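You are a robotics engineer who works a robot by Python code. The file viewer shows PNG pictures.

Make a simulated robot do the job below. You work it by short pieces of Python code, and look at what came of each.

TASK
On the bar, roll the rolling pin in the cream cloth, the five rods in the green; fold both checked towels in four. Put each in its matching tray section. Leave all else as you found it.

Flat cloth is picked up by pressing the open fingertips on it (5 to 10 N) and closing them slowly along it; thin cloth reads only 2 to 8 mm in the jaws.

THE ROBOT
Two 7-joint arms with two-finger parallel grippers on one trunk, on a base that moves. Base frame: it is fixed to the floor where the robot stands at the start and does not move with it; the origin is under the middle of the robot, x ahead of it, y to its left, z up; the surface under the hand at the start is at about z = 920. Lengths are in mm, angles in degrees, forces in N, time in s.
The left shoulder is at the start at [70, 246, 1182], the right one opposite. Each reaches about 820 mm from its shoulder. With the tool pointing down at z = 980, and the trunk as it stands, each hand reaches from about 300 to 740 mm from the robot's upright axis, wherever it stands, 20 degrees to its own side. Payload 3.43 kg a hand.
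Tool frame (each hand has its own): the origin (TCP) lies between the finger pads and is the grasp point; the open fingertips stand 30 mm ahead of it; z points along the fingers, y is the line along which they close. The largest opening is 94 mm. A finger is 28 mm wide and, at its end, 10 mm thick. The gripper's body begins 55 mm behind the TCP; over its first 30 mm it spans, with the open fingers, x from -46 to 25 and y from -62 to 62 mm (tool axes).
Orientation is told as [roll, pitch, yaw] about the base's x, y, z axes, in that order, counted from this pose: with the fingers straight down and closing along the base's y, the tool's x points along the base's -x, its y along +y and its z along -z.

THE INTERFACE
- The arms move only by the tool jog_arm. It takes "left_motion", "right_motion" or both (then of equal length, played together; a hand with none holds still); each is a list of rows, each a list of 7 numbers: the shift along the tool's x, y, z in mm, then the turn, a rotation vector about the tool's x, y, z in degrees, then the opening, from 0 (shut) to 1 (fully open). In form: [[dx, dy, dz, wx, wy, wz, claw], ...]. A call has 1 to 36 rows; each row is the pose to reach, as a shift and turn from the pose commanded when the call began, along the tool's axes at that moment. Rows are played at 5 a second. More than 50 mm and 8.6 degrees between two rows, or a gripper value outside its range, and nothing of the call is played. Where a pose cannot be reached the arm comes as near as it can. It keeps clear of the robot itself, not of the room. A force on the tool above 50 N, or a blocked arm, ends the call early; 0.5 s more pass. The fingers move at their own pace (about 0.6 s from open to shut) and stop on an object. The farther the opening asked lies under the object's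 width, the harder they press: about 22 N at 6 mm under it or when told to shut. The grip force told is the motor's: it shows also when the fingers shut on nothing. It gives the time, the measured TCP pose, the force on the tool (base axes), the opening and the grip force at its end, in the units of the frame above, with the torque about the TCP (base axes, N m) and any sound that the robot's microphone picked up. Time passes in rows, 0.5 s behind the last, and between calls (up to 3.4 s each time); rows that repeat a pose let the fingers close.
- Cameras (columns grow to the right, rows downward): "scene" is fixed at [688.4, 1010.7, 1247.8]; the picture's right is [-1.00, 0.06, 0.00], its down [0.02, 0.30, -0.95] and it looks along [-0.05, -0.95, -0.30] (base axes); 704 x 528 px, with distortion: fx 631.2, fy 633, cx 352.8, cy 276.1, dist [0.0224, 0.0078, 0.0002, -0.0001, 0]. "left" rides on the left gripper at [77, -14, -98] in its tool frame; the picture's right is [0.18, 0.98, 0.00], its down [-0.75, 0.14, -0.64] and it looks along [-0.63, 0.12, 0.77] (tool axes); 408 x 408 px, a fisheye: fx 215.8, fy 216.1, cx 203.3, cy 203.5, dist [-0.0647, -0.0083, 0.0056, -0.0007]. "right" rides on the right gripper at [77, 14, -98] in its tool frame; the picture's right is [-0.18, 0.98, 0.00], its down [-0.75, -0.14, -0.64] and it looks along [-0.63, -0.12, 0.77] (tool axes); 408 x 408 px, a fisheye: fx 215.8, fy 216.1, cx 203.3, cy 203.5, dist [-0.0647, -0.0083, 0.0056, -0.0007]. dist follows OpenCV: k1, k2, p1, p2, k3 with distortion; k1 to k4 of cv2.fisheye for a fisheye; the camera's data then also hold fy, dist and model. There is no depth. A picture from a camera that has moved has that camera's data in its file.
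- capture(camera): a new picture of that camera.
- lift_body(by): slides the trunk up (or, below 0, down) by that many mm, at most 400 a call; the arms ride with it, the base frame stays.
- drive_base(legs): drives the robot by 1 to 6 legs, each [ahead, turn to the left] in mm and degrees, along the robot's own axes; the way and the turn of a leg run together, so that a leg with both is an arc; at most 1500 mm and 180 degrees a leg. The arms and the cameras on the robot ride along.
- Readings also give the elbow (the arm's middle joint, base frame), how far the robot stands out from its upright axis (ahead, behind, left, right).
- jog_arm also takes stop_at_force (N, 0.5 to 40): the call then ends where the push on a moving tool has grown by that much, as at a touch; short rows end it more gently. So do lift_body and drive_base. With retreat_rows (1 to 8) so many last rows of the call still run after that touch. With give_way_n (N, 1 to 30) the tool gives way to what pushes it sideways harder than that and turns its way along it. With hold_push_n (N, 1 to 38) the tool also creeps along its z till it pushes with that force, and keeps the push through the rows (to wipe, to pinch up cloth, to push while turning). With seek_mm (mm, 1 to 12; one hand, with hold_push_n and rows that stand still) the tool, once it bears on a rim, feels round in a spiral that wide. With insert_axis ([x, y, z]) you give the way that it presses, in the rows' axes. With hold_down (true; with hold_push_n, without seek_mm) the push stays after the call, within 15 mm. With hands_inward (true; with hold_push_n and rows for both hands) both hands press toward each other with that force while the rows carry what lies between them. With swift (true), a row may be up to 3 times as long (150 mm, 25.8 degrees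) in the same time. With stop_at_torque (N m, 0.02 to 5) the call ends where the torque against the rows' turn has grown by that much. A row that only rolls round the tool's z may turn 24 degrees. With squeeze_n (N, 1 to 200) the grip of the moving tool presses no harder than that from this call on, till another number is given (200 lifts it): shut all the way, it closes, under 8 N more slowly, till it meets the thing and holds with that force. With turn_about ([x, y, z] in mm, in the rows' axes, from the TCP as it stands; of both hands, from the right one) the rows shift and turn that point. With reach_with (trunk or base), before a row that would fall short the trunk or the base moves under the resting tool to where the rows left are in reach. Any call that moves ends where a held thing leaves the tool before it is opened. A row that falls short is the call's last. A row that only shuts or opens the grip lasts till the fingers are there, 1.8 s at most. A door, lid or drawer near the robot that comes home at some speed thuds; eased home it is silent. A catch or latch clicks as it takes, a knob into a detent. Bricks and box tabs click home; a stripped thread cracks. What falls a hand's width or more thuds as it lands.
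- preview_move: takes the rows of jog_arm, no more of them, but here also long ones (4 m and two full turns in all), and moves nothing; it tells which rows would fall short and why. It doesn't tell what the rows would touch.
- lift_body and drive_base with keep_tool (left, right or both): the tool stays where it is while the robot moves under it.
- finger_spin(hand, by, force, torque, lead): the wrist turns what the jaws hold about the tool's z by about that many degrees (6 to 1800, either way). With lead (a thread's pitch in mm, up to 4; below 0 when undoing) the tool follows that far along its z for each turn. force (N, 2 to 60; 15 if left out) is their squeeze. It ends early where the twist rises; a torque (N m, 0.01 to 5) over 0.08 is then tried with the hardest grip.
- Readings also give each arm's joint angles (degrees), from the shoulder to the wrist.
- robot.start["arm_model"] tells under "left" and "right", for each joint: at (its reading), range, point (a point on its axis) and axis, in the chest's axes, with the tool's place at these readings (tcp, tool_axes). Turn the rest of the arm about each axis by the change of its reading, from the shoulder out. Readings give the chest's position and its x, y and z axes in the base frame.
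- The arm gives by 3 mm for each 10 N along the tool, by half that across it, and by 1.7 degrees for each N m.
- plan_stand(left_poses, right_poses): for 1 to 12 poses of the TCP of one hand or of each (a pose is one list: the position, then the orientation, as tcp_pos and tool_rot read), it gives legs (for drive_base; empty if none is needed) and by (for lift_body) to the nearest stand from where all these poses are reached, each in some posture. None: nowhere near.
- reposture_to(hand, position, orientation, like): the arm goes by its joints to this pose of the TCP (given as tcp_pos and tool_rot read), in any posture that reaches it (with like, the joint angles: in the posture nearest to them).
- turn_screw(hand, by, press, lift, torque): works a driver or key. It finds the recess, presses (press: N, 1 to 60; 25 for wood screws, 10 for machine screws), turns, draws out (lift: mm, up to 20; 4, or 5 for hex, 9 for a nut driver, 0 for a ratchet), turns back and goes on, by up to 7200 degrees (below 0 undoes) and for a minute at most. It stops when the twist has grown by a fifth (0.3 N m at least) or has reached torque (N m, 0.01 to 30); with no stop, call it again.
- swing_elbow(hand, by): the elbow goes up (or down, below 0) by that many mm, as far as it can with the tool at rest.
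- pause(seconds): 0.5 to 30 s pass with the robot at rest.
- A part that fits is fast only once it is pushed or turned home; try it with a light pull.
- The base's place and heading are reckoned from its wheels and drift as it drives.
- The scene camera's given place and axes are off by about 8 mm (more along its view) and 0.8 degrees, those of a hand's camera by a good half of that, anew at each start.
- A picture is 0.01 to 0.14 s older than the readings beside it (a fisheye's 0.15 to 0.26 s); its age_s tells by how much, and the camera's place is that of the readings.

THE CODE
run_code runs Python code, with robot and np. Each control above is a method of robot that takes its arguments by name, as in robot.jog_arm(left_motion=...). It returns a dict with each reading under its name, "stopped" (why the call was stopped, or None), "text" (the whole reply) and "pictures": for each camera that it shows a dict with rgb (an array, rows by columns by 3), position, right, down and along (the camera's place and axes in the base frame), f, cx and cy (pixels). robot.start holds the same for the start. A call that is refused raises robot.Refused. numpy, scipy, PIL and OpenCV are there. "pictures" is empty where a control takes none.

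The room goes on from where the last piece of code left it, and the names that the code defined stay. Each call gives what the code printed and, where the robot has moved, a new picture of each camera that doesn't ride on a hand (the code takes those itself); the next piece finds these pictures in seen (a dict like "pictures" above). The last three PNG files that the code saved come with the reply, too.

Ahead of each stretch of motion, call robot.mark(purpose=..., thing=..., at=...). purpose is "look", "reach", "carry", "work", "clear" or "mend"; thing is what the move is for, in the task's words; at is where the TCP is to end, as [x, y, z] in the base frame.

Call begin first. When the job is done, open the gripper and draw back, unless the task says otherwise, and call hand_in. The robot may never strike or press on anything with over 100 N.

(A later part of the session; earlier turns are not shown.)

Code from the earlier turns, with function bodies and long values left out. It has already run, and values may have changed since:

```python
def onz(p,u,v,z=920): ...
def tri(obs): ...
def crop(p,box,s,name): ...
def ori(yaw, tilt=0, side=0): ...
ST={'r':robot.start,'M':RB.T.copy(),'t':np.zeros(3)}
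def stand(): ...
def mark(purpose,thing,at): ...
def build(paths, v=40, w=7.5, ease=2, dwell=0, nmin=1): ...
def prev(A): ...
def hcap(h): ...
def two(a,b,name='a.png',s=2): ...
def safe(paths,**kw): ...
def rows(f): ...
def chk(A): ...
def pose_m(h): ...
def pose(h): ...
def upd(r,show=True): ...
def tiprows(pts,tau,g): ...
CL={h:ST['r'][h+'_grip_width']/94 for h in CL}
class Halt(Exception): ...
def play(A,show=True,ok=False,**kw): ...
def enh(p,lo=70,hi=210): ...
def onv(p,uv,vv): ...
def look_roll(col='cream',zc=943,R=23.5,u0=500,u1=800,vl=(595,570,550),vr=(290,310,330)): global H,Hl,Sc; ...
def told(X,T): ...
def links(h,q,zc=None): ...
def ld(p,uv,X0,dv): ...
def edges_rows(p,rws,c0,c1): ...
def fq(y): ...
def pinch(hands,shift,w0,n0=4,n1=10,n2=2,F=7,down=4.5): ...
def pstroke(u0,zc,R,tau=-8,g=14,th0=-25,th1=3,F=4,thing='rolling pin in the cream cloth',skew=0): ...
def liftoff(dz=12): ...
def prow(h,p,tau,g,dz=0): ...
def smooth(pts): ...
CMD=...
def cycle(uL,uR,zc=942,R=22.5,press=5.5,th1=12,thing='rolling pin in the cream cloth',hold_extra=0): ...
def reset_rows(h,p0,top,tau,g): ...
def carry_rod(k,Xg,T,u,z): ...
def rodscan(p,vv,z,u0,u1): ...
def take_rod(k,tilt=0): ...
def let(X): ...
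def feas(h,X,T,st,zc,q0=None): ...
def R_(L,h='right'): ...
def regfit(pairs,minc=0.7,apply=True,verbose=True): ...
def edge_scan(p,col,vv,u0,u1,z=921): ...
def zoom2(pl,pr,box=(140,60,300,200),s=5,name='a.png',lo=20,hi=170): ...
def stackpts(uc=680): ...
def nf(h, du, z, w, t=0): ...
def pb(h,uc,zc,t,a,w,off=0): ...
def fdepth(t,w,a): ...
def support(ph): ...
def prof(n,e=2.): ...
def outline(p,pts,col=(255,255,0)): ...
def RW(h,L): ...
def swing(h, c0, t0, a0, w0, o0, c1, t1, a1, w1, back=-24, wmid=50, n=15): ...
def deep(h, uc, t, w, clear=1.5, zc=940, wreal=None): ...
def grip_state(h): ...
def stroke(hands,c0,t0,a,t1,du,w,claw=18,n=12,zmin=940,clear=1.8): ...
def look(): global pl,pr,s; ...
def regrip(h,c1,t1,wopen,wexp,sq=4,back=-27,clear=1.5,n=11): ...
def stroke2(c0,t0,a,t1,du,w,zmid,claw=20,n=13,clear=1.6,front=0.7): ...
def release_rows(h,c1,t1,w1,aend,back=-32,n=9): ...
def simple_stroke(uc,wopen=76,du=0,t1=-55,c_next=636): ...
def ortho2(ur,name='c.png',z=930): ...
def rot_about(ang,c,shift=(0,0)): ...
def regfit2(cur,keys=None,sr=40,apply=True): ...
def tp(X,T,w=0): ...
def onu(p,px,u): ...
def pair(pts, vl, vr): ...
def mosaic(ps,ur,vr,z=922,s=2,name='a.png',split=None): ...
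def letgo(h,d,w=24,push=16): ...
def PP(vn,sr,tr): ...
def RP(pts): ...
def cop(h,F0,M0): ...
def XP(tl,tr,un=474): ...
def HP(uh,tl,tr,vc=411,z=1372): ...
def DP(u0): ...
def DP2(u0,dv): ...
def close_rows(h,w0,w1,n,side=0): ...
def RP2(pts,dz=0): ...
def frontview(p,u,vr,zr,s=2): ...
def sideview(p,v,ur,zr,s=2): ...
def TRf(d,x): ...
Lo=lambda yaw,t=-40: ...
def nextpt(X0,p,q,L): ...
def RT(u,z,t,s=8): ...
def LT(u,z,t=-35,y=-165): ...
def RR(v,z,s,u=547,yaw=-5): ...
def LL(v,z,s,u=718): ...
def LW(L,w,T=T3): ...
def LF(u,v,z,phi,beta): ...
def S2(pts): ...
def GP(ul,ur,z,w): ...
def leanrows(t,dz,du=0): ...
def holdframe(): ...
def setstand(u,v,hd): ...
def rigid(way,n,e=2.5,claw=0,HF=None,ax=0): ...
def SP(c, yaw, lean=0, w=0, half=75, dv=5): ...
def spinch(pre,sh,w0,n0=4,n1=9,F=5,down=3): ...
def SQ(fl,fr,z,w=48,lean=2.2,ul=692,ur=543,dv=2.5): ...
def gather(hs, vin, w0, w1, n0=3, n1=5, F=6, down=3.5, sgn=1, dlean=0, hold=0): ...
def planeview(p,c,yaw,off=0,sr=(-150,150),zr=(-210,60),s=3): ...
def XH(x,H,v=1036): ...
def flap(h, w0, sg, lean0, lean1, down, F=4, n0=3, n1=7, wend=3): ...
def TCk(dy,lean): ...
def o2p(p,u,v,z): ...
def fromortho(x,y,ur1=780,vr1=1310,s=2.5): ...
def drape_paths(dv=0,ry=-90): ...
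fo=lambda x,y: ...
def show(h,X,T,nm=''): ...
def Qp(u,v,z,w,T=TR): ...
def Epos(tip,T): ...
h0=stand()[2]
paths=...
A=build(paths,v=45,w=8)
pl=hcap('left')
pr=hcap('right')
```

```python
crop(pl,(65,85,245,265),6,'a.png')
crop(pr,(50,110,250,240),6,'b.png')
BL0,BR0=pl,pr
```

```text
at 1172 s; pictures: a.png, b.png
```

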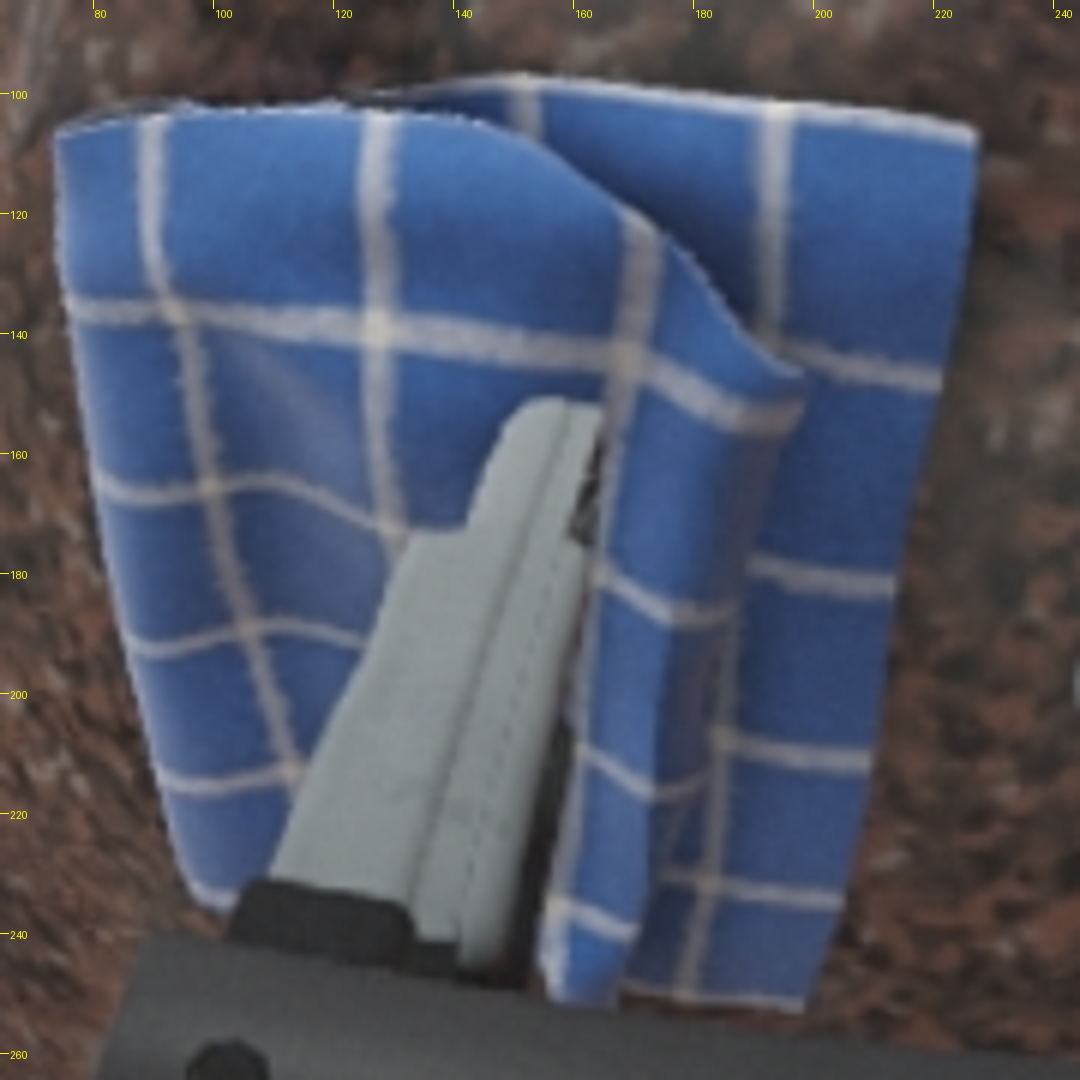

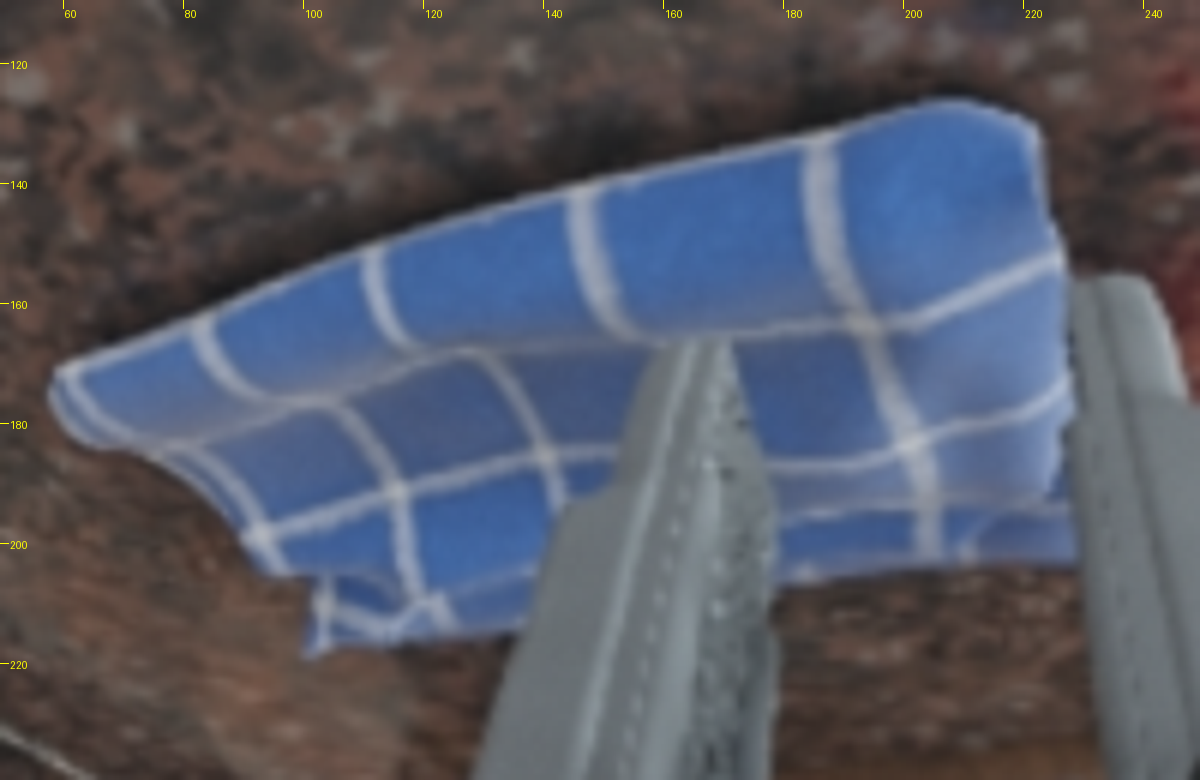

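```python
for nm,a,b in [('r1c1',(93.5,136.5),(193,163.5)),('r1c2',(127.5,139.5),(201.5,184)),('r1c3',(169,144),(204,193)),('r2c1',(99.5,165.5),(155,166)),('r3c1',(106,189.5),(120,168)),('r4c1',(113.5,213),(97,176.5)),('r4c3',(157,236),(120,210)),('r0c1',(90,104),(225.5,153)),('r0c2',(127.5,103),(227,174))]:
    print(nm,tri([(pl,*a),(pr,*b)]))
for nm,a,z in [('bot corner',(227,106),923),('bot r1 hem',(221,148),923),('top r1 hem',(198,153),928),('diag end',(198,146),930),('diag mid',(171,121),938),('diag start',(145,105),938),('bot c3 r0',(194,102),924),('bot c2 r0',(152,97),924),('spine corner',(74,107),928)]:
    print(nm,onz(pl,*a,z).round(1))
```

```text
r1c1 (array([609.56, 594.97, 943.62]), [array([-0. ,  0.5]), array([ 0.4, -0.3])])
r1c2 (array([607.76, 638.02, 942.66]), [array([-0. ,  0.5]), array([ 0.4, -0.2])])
r1c3 (array([610.48, 679.81, 930.64]), [array([-0. ,  0.6]), array([ 0.4, -0.2])])
r2c1 (array([652.56, 595.73, 935.93]), [array([-0.1,  1.2]), array([ 1. , -0.8])])
r3c1 (array([698.65, 595.4 , 926.03]), [array([-0.4,  2.3]), array([ 1.9, -1.8])])
r4c1 (array([740.83, 602.75, 924.36]), [array([-0.3,  1.6]), array([ 1.1, -1.3])])
r4c3 (array([743.77, 677.26, 939.29]), [array([-0. ,  0.1]), array([ 0. , -0.1])])
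r0c1 (array([573.12, 588.85, 941.23]), [array([0. , 1.1]), array([ 1.1, -0.4])])
r0c2 (array([572.68, 632.98, 936.39]), [array([-0. ,  2.8]), array([ 2.2, -0.9])])
bot corner [559.4 728.  923. ]
bot r1 hem [605.  732.5 923. ]
top r1 hem [614.3 710.7 928. ]
diag end [605.6 709.4 930. ]
diag mid [581.8 680.3 938. ]
diag start [569.4 652.5 938. ]
bot c3 r0 [562.4 696.6 924. ]
bot c2 r0 [563.8 653.8 924. ]
spine corner [580.1 553.4 928. ]
at 1172 s; pictures: none, as the robot has not moved
```

```python
TLp=ori(0,0,-9)
mark('reach','blue checked towel',tp((588,685,930),TLp)[0])
r=safe({'left':[tp((588,688,965),TLp,42),tp((588,686,948),TLp,42)],'right':[tp((600,520,1000),ori(90,0,22),38),tp((604,510,998),ori(90,0,22),36)]},v=[25,14],ease=1,dwell=1)
assert r
pl=hcap('left'); 
rr=ST['r']; print([ (k,rr[k]) for k in rr if k.startswith('left_ft')])
F0=np.array(rr['left_ft_force']); 
im=crop(pl,(110,80,310,280),5,'a.png')
print(pose('left')[0]+30*pose('left')[1][:,2])
```

```text
t 1173.1 stopped: None stand [188.3 868.2   0.9] chest z 1232.0
  left [588.3 690.7 977.8] z [-0.   -0.16 -0.99] y [-0.    0.99 -0.16] w 41.6 gf 0.0 F [0.4, -0.8, 0.1] q [113 -18  58  79 -39 -59  95]
  right [ 604.4  498.5 1025.8] z [ 0.    0.37 -0.93] y [-1.  0. -0.] w 35.4 gf 0.0 F [-1.0, 0.4, 0.1] q [105  93  70 114 -44 -94 -43]
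   ['stops so far: 4, the hardest at 62 N']
[('left_ft_force', [0.4, -0.8, 0.1]), ('left_ft_torque', [0.14, 0.08, -0.01])]
[588.26 685.98 948.17]
at 1173 s; pictures: scene, a.png
```

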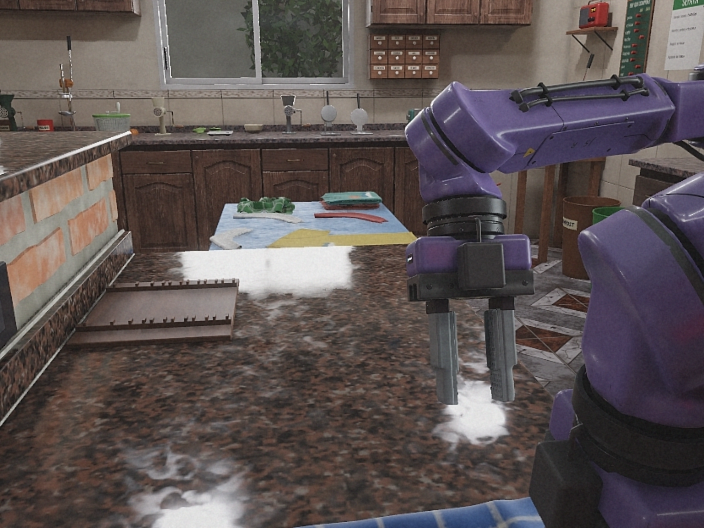

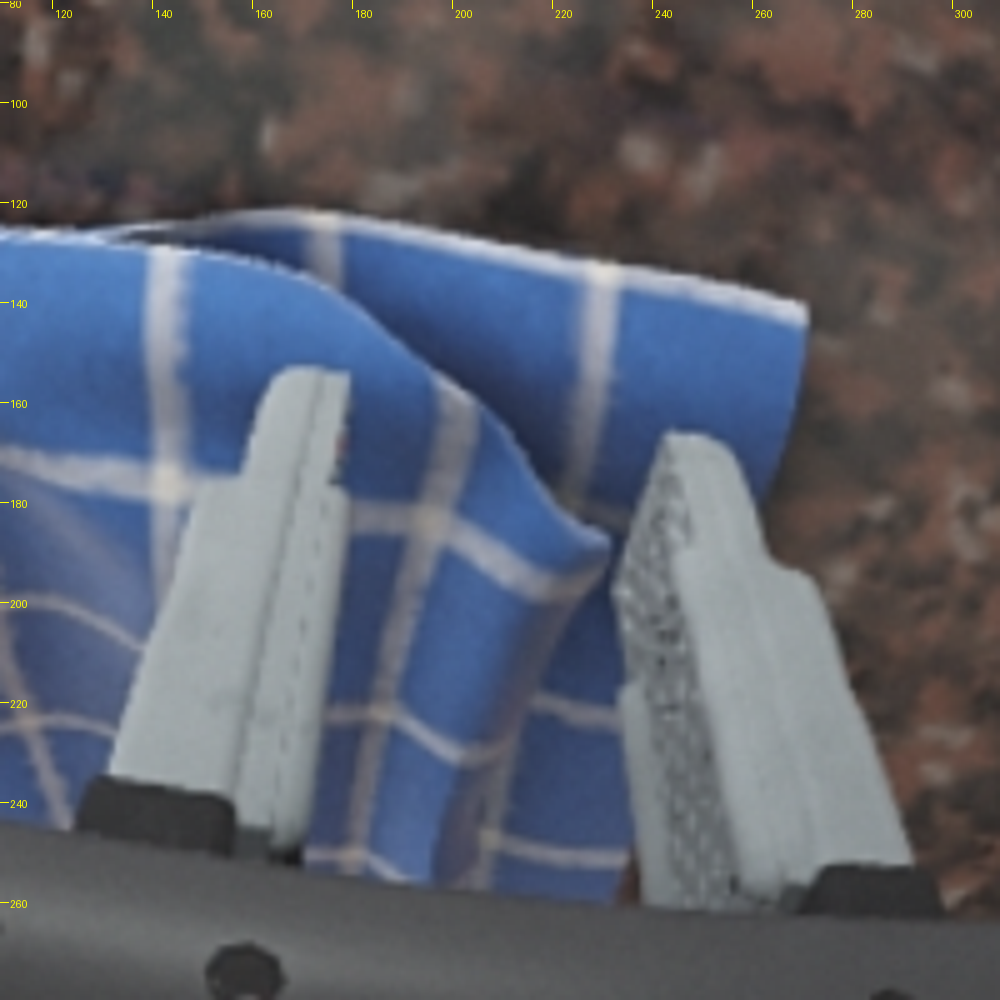

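```python
M0=np.array(ST['r']['left_ft_torque']); F0=np.array(ST['r']['left_ft_force'])
A=build({'left':[tp((588,685,918),TLp,42)]},v=3,ease=0)
r=play(A,stop_at_force=4)
CMD['left']=None
X,T=pose_m('left'); print((X+30*T[:,2]).round(1), np.array(r['left_ft_force'])-F0, np.array(r['left_ft_torque'])-M0)
pl=hcap('left'); im=crop(pl,(110,80,310,280),5,'a.png')
```

```text
t 1175.6 stopped: stopped in row 10 (left hand): the force on the tool changed by as much as was asked; the commanded pose now lies on the row's line, as far along as the tool got stand [188.3 868.2   0.9] chest z 1232.4
  left [588.5 690.1 957.3] z [ 0.   -0.16 -0.99] y [-0.    0.99 -0.16] w 41.2 gf 0.1 F [0.6, -0.9, 1.9] q [108 -18  58  77 -44 -60  96]
  right [ 604.1  499.  1025.8] z [ 0.    0.37 -0.93] y [-1.  0. -0.] w 35.4 gf 0.0 F [-0.7, 0.4, 0.1] q [105  93  70 114 -44 -94 -43]
   ['stops so far: 4, the hardest at 62 N']
[588.6 685.4 927.7] [ 0.2 -0.1  1.8] [0.02 0.03 0.  ]
at 1176 s; pictures: scene, a.png
```

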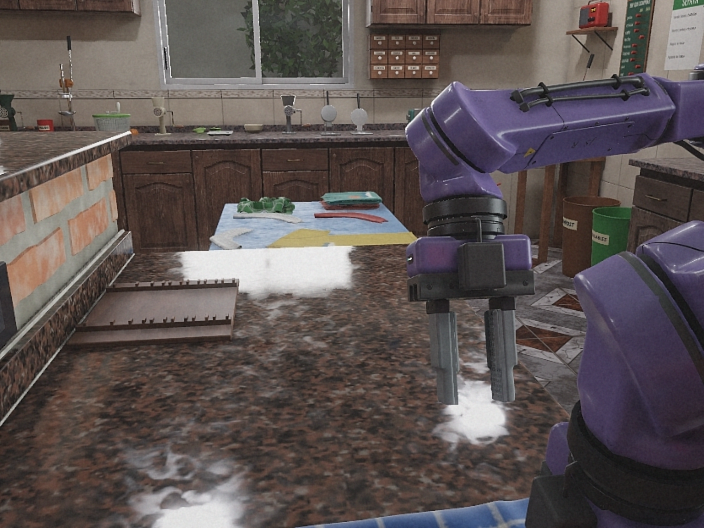

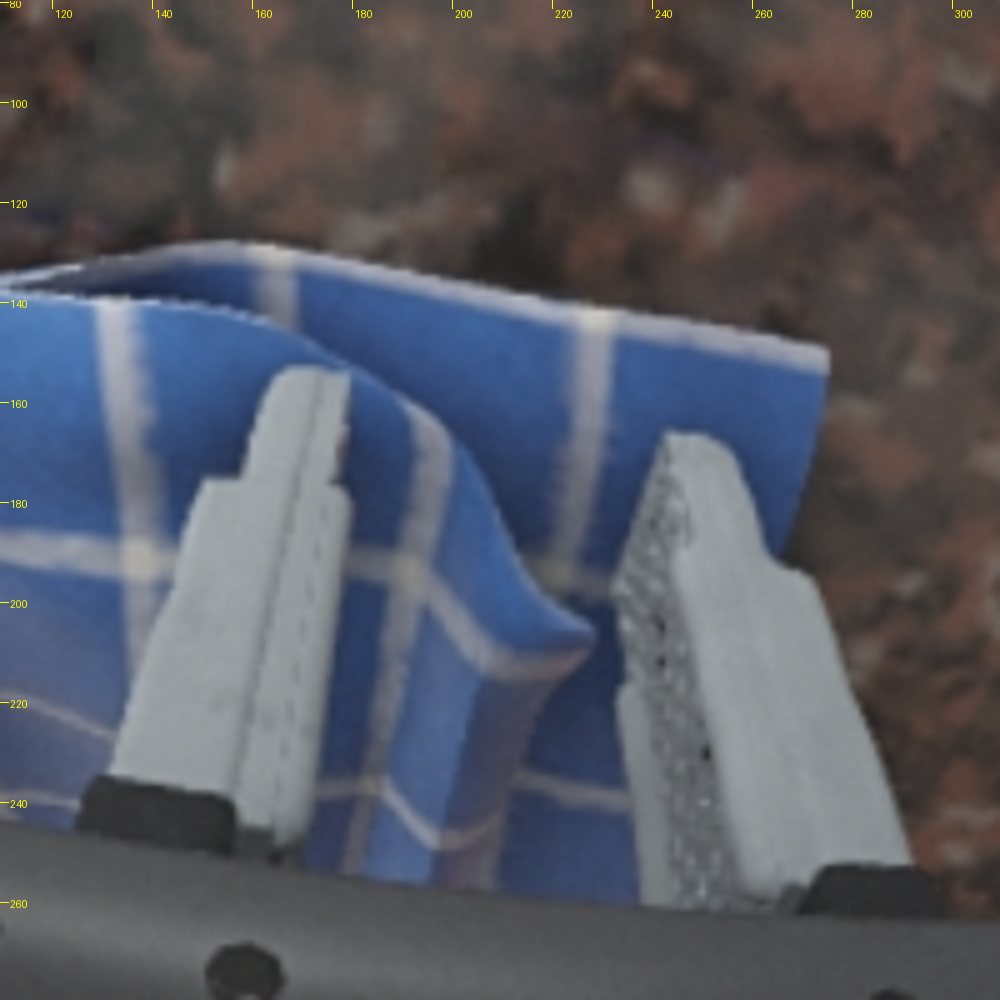

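```python
X,T=pose('left'); print(X,T[:,1])
CL['left']=42/94
A=flap('left',42,1,1.0,0,2.5,n1=10)
mark('work','blue checked towel',A['left'][-1][0])
r=play(A,hold_push_n=7)
CMD['left']=None; CL['left']=0
pl=hcap('left'); pr=hcap('right'); im=crop(pl,(110,80,310,280),5,'a.png'); two(pl,pr,'b.png')
X,T=pose_m('left'); print((X+30*T[:,2]).round(1))
```

```text
[588.55 690.05 957.3 ] [-0.    0.99 -0.16]
t 1179.0 stopped: None stand [188.3 868.2   0.9] chest z 1232.5
  left [588.1 669.8 953.7] z [ 0.01 -0.15 -0.99] y [-0.    0.99 -0.15] w 2.2 gf 22.2 F [0.5, 1.1, 7.6] q [106 -22  58  72 -42 -61  96]
  right [ 603.7  499.3 1026.2] z [ 0.01  0.37 -0.93] y [-1.   -0.   -0.01] w 35.4 gf 0.1 F [-0.7, 0.3, 0.0] q [105  93  70 114 -44 -94 -43]
   ['stops so far: 4, the hardest at 62 N']
[588.3 665.3 924. ]
at 1179 s; pictures: scene, a.png, b.png
```

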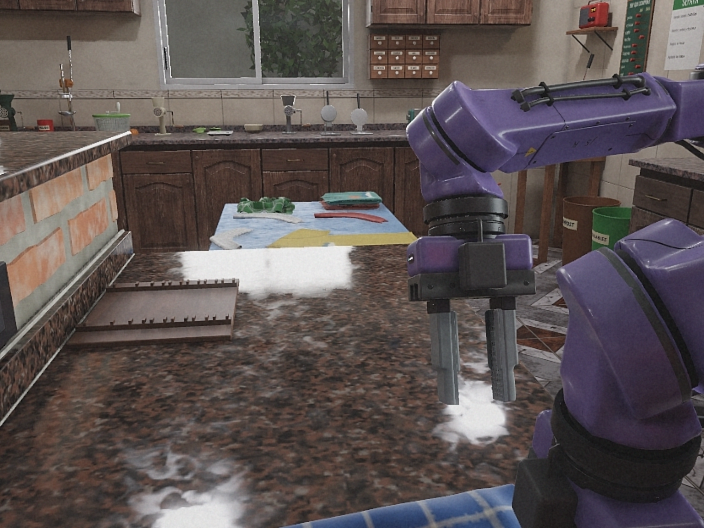

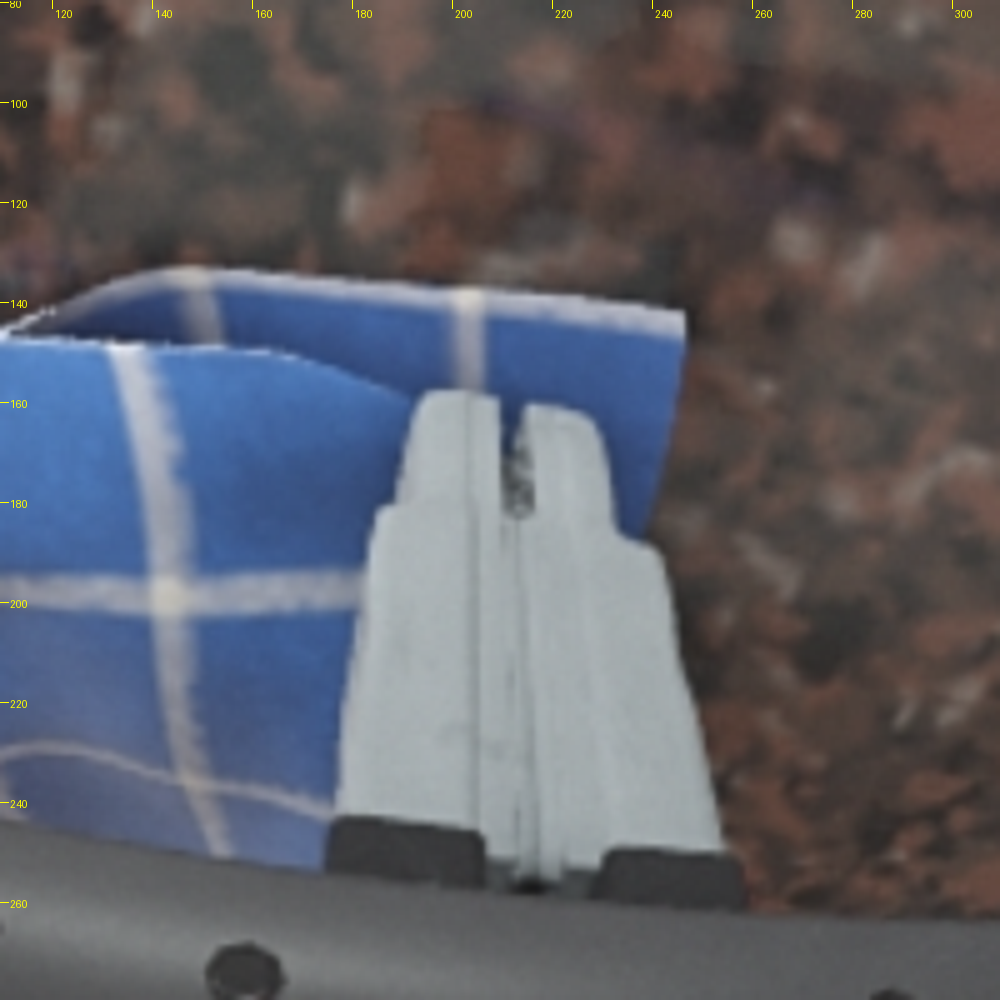

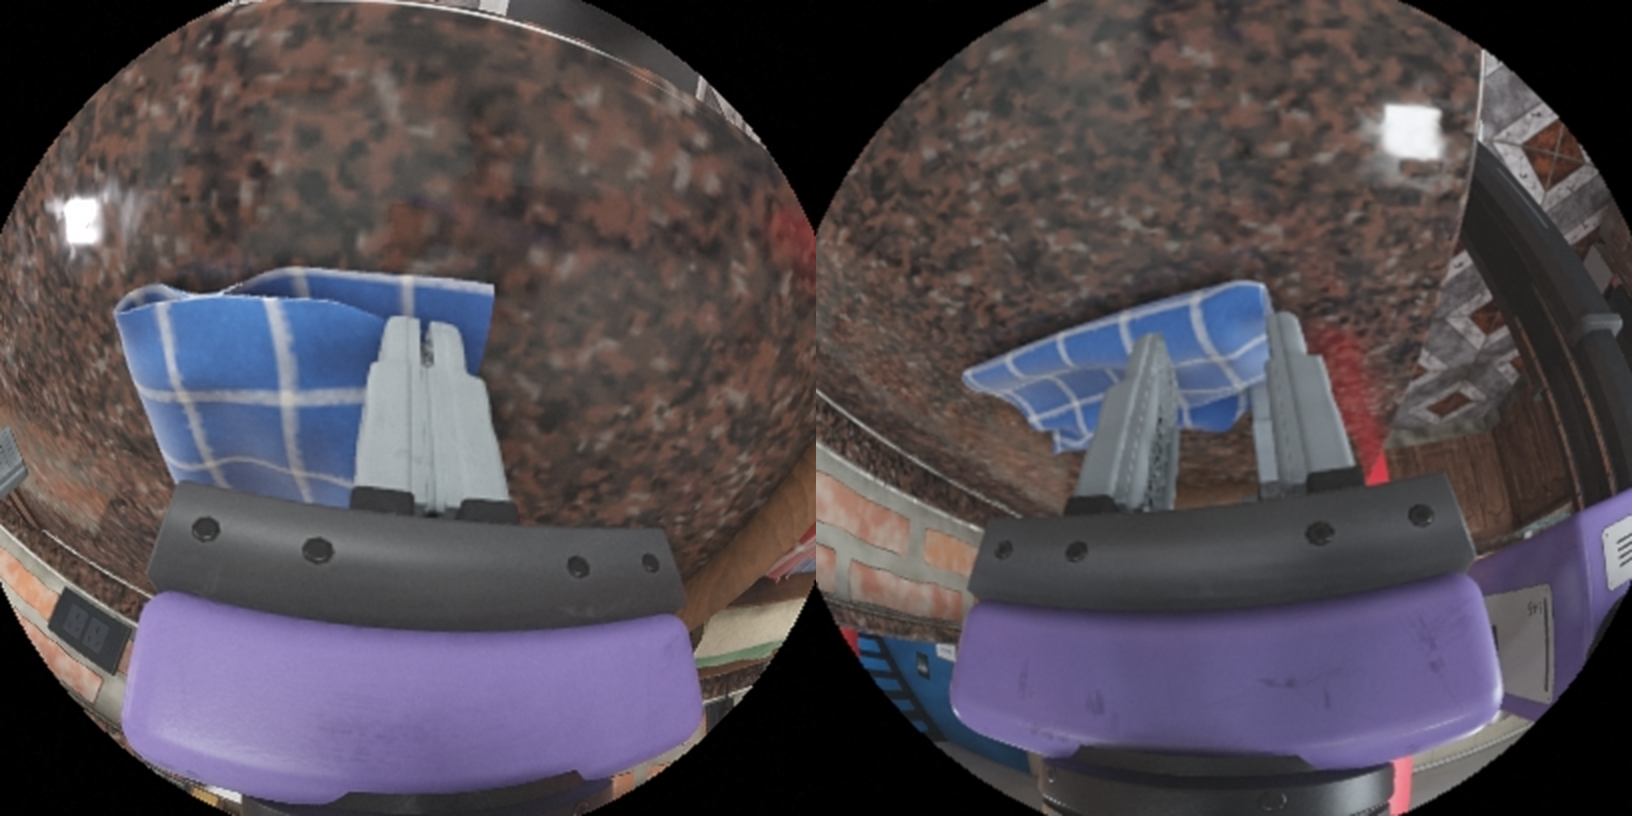

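```python
X,T=pose('left'); tipc=X+30*T[:,2]; outer=tipc+T[:,1]*1.1
rows=[]
for k in range(1,9):
    w=3+(44-3)*k/8
    o=outer+np.array([0,(w-2.2),0])*1.0
    rows.append((o-T[:,1]*w/2-30*T[:,2]+T[:,2]*1.0,T,w/94))
rows+=[rows[-1]]*2
mark('mend','blue checked towel',rows[-1][0])
r=play({'left':rows},hold_push_n=4)
CMD['left']=None; CL['left']=44/94
pl=hcap('left'); pr=hcap('right'); im=crop(pl,(90,80,310,280),5,'a.png'); two(pl,pr,'b.png')
X,T=pose_m('left'); print((X+30*T[:,2]).round(1), np.array(r['left_ft_force'])-F0, np.array(r['left_ft_torque'])-M0)
```

```text
t 1181.1 stopped: None stand [188.2 868.3   0.9] chest z 1232.4
  left [588.2 689.4 956.9] z [ 0.01 -0.16 -0.99] y [ 0.    0.99 -0.16] w 43.2 gf 0.1 F [0.5, -3.1, 5.4] q [109 -18  58  78 -43 -59  96]
  right [ 603.7  498.6 1026. ] z [ 0.01  0.37 -0.93] y [-1.   -0.   -0.01] w 35.4 gf 0.1 F [-0.9, -0.1, -0.2] q [105  93  70 114 -44 -94 -43]
   ['stops so far: 4, the hardest at 62 N']
[588.4 684.6 927.3] [ 0.1 -2.3  5.3] [ 0.19  0.02 -0.03]
at 1181 s; pictures: scene, a.png, b.png
```

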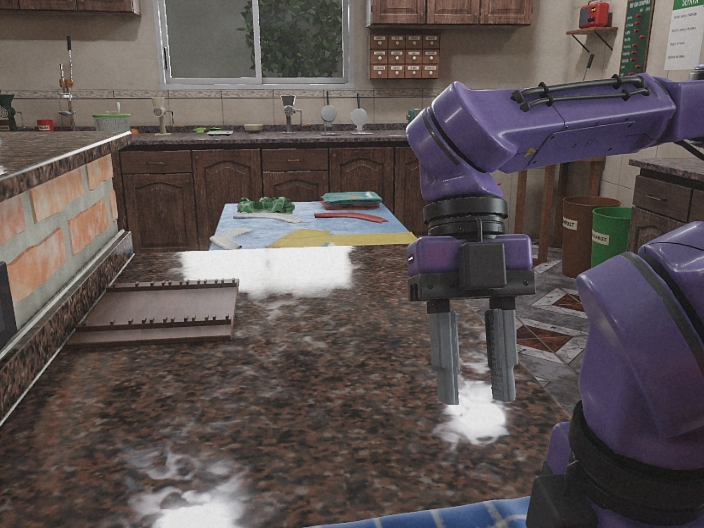

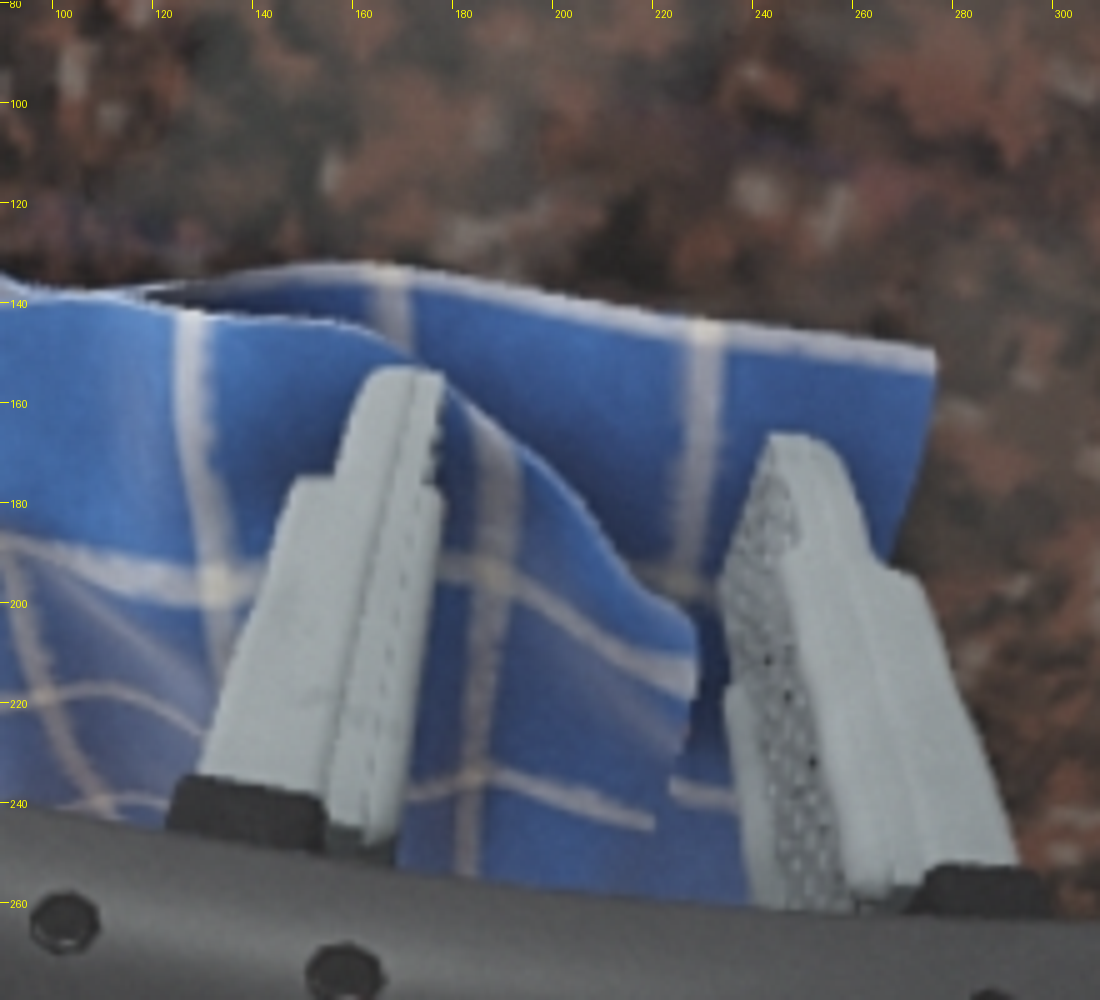

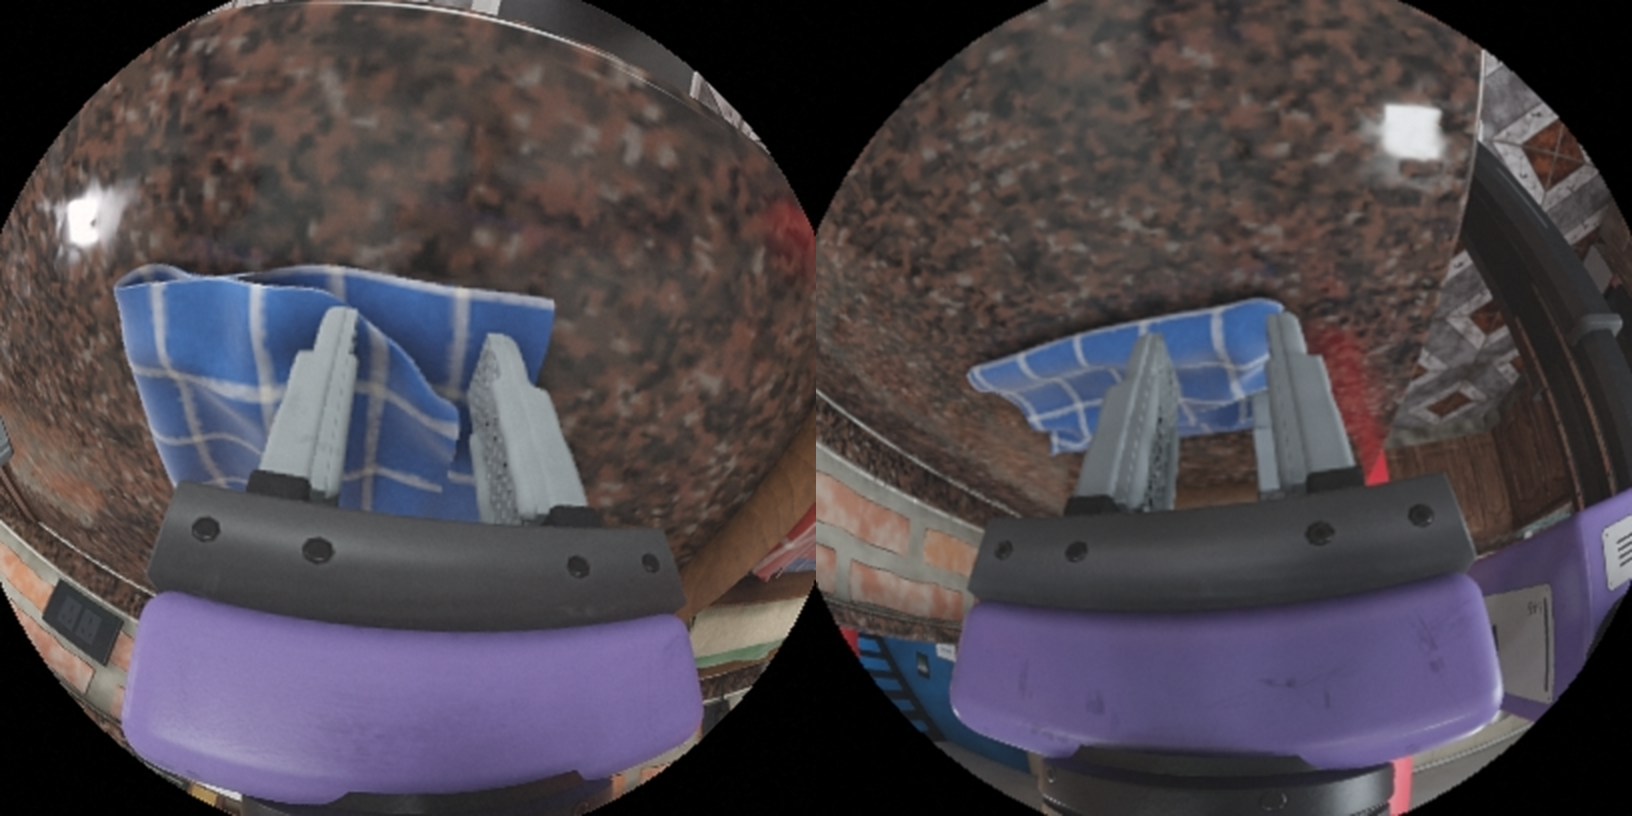

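```python
def fing(h):
    X,T=pose_m(h); w=ST['r'][h+'_grip_width']; c=X+30*T[:,2]
    return [np.round(c+T[:,1]*k,1) for k in(-w/2-10,-w/2,w/2,w/2+10)]
print(fing('left'))
X,T=pose('left'); w=44; piv=X+30*T[:,2]+T[:,1]*(w/2+8)
rows=[]
for s in (-7,-5,-3.5,-3,-3,-3,-3):
    Tk=ori(0,0,s); rows.append((piv-Tk[:,1]*(w/2+8)-30*Tk[:,2]+np.array([0,-0.5,-1.5]),Tk,w/94))
r=play({'left':rows},hold_push_n=7)
CMD['left']=None
print(fing('left'), np.array(r['left_ft_force'])-F0, np.array(r['left_ft_torque'])-M0)
pl=hcap('left'); im=crop(pl,(90,80,310,280),5,'a.png')
```

```text
[array([588.3, 653.4, 932.3]), array([588.3, 663.3, 930.7]), array([588.4, 706. , 923.9]), array([588.4, 715.8, 922.3])]
t 1182.9 stopped: None stand [188.2 868.3   0.9] chest z 1232.4
  left [588.2 686.5 954. ] z [-0.   -0.05 -1.  ] y [ 0.    1.   -0.05] w 43.4 gf 0.0 F [-0.6, -0.6, 7.4] q [108 -23  56  71 -38 -67  96]
  right [ 603.6  499.1 1026.2] z [ 0.01  0.37 -0.93] y [-1.   -0.   -0.01] w 35.4 gf 0.1 F [-0.8, -0.2, 0.1] q [105  93  70 114 -44 -94 -43]
   ['stops so far: 4, the hardest at 62 N']
[array([588.1, 653.2, 925.8]), array([588.1, 663.2, 925.2]), array([588.2, 706.5, 922.9]), array([588.2, 716.5, 922.3])] [-1.   0.2  7.3] [ 0.06 -0.06 -0.03]
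at 1183 s; pictures: scene, a.png
```

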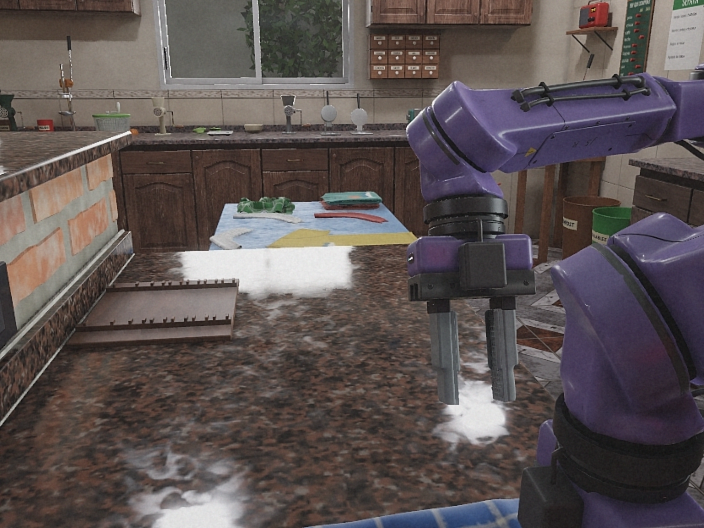

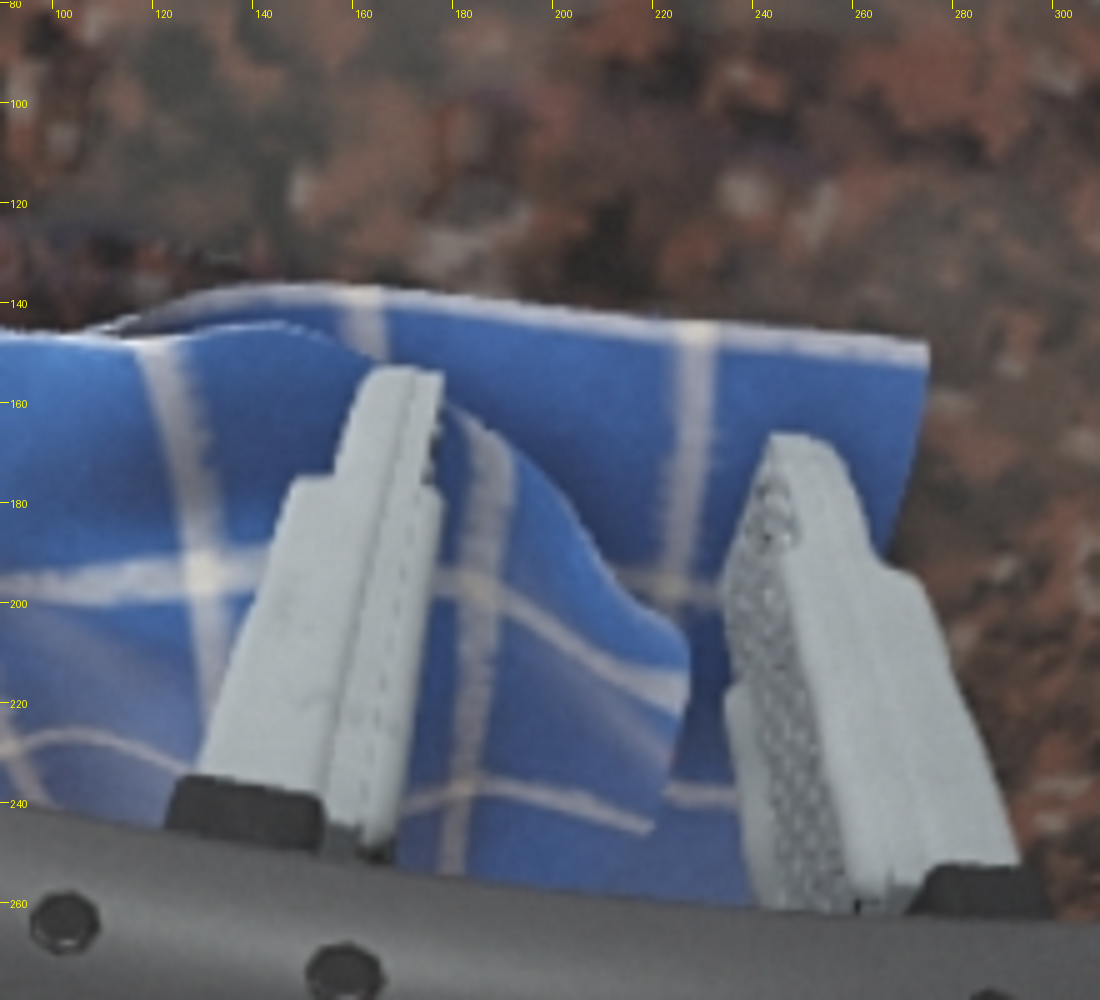

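```python
X,T=pose('left'); w=44; piv=X+30*T[:,2]+T[:,1]*(w/2+8)
rows=[]
for s in (-2,-1,-1,-1,-1):
    Tk=ori(0,0,s); rows.append((piv-Tk[:,1]*(w/2+8)-30*Tk[:,2]+np.array([0,0,-2]),Tk,w/94))
r=play({'left':rows},hold_push_n=7)
CMD['left']=None
print(fing('left'), np.array(r['left_ft_force'])-F0, np.array(r['left_ft_torque'])-M0)
```

```text
t 1184.1 stopped: None stand [188.2 868.3   0.9] chest z 1233.3
  left [588.3 685.7 953.6] z [-0.   -0.02 -1.  ] y [ 0.    1.   -0.02] w 43.6 gf 0.0 F [-0.1, -1.5, 6.4] q [106 -23  58  69 -40 -72  99]
  right [ 603.5  498.9 1026.1] z [ 0.01  0.37 -0.93] y [-1.   -0.   -0.01] w 35.4 gf 0.0 F [-0.9, 0.1, -0.2] q [105  93  70 114 -44 -93 -43]
   ['stops so far: 4, the hardest at 62 N']
[array([588.3, 653.1, 924.4]), array([588.3, 663.1, 924.1]), array([588.3, 706.7, 923.1]), array([588.3, 716.7, 922.8])] [-0.5 -0.7  6.3] [-0.12 -0.07 -0.01]
at 1184 s; pictures: scene
```

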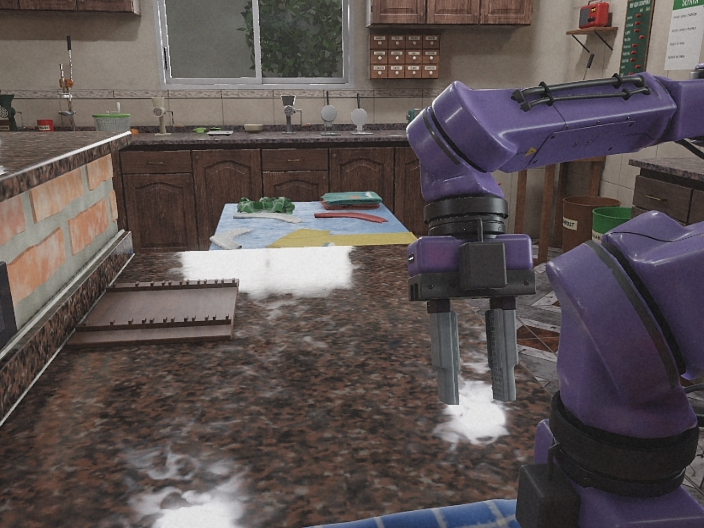

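```python
A=flap('left',44,1,-0.6,-2.2,2.0,n0=2,n1=10)
mark('work','blue checked towel',A['left'][-1][0])
r=play(A,hold_push_n=7)
CMD['left']=None; CL['left']=0
pl=hcap('left'); pr=hcap('right'); im=crop(pl,(110,80,310,280),5,'a.png'); two(pl,pr,'b.png')
print(fing('left'))
```

```text
t 1187.2 stopped: None stand [188.2 868.3   0.9] chest z 1233.3
  left [588.7 666.4 952.9] z [ 0.   -0.05 -1.  ] y [-0.    1.   -0.05] w 4.4 gf 4.1 F [-0.7, 0.9, 6.1] q [102 -25  61  65 -43 -73 100]
  right [ 603.8  499.1 1026.1] z [ 0.01  0.37 -0.93] y [-1.   -0.   -0.01] w 35.4 gf 0.0 F [-1.0, 0.5, 0.1] q [105  93  70 114 -44 -93 -43]
   ['stops so far: 4, the hardest at 62 N']
[array([588.8, 652.6, 923.6]), array([588.8, 662.6, 923.1]), array([588.8, 667. , 922.8]), array([588.8, 676.9, 922.3])]
at 1187 s; pictures: scene, a.png, b.png
```

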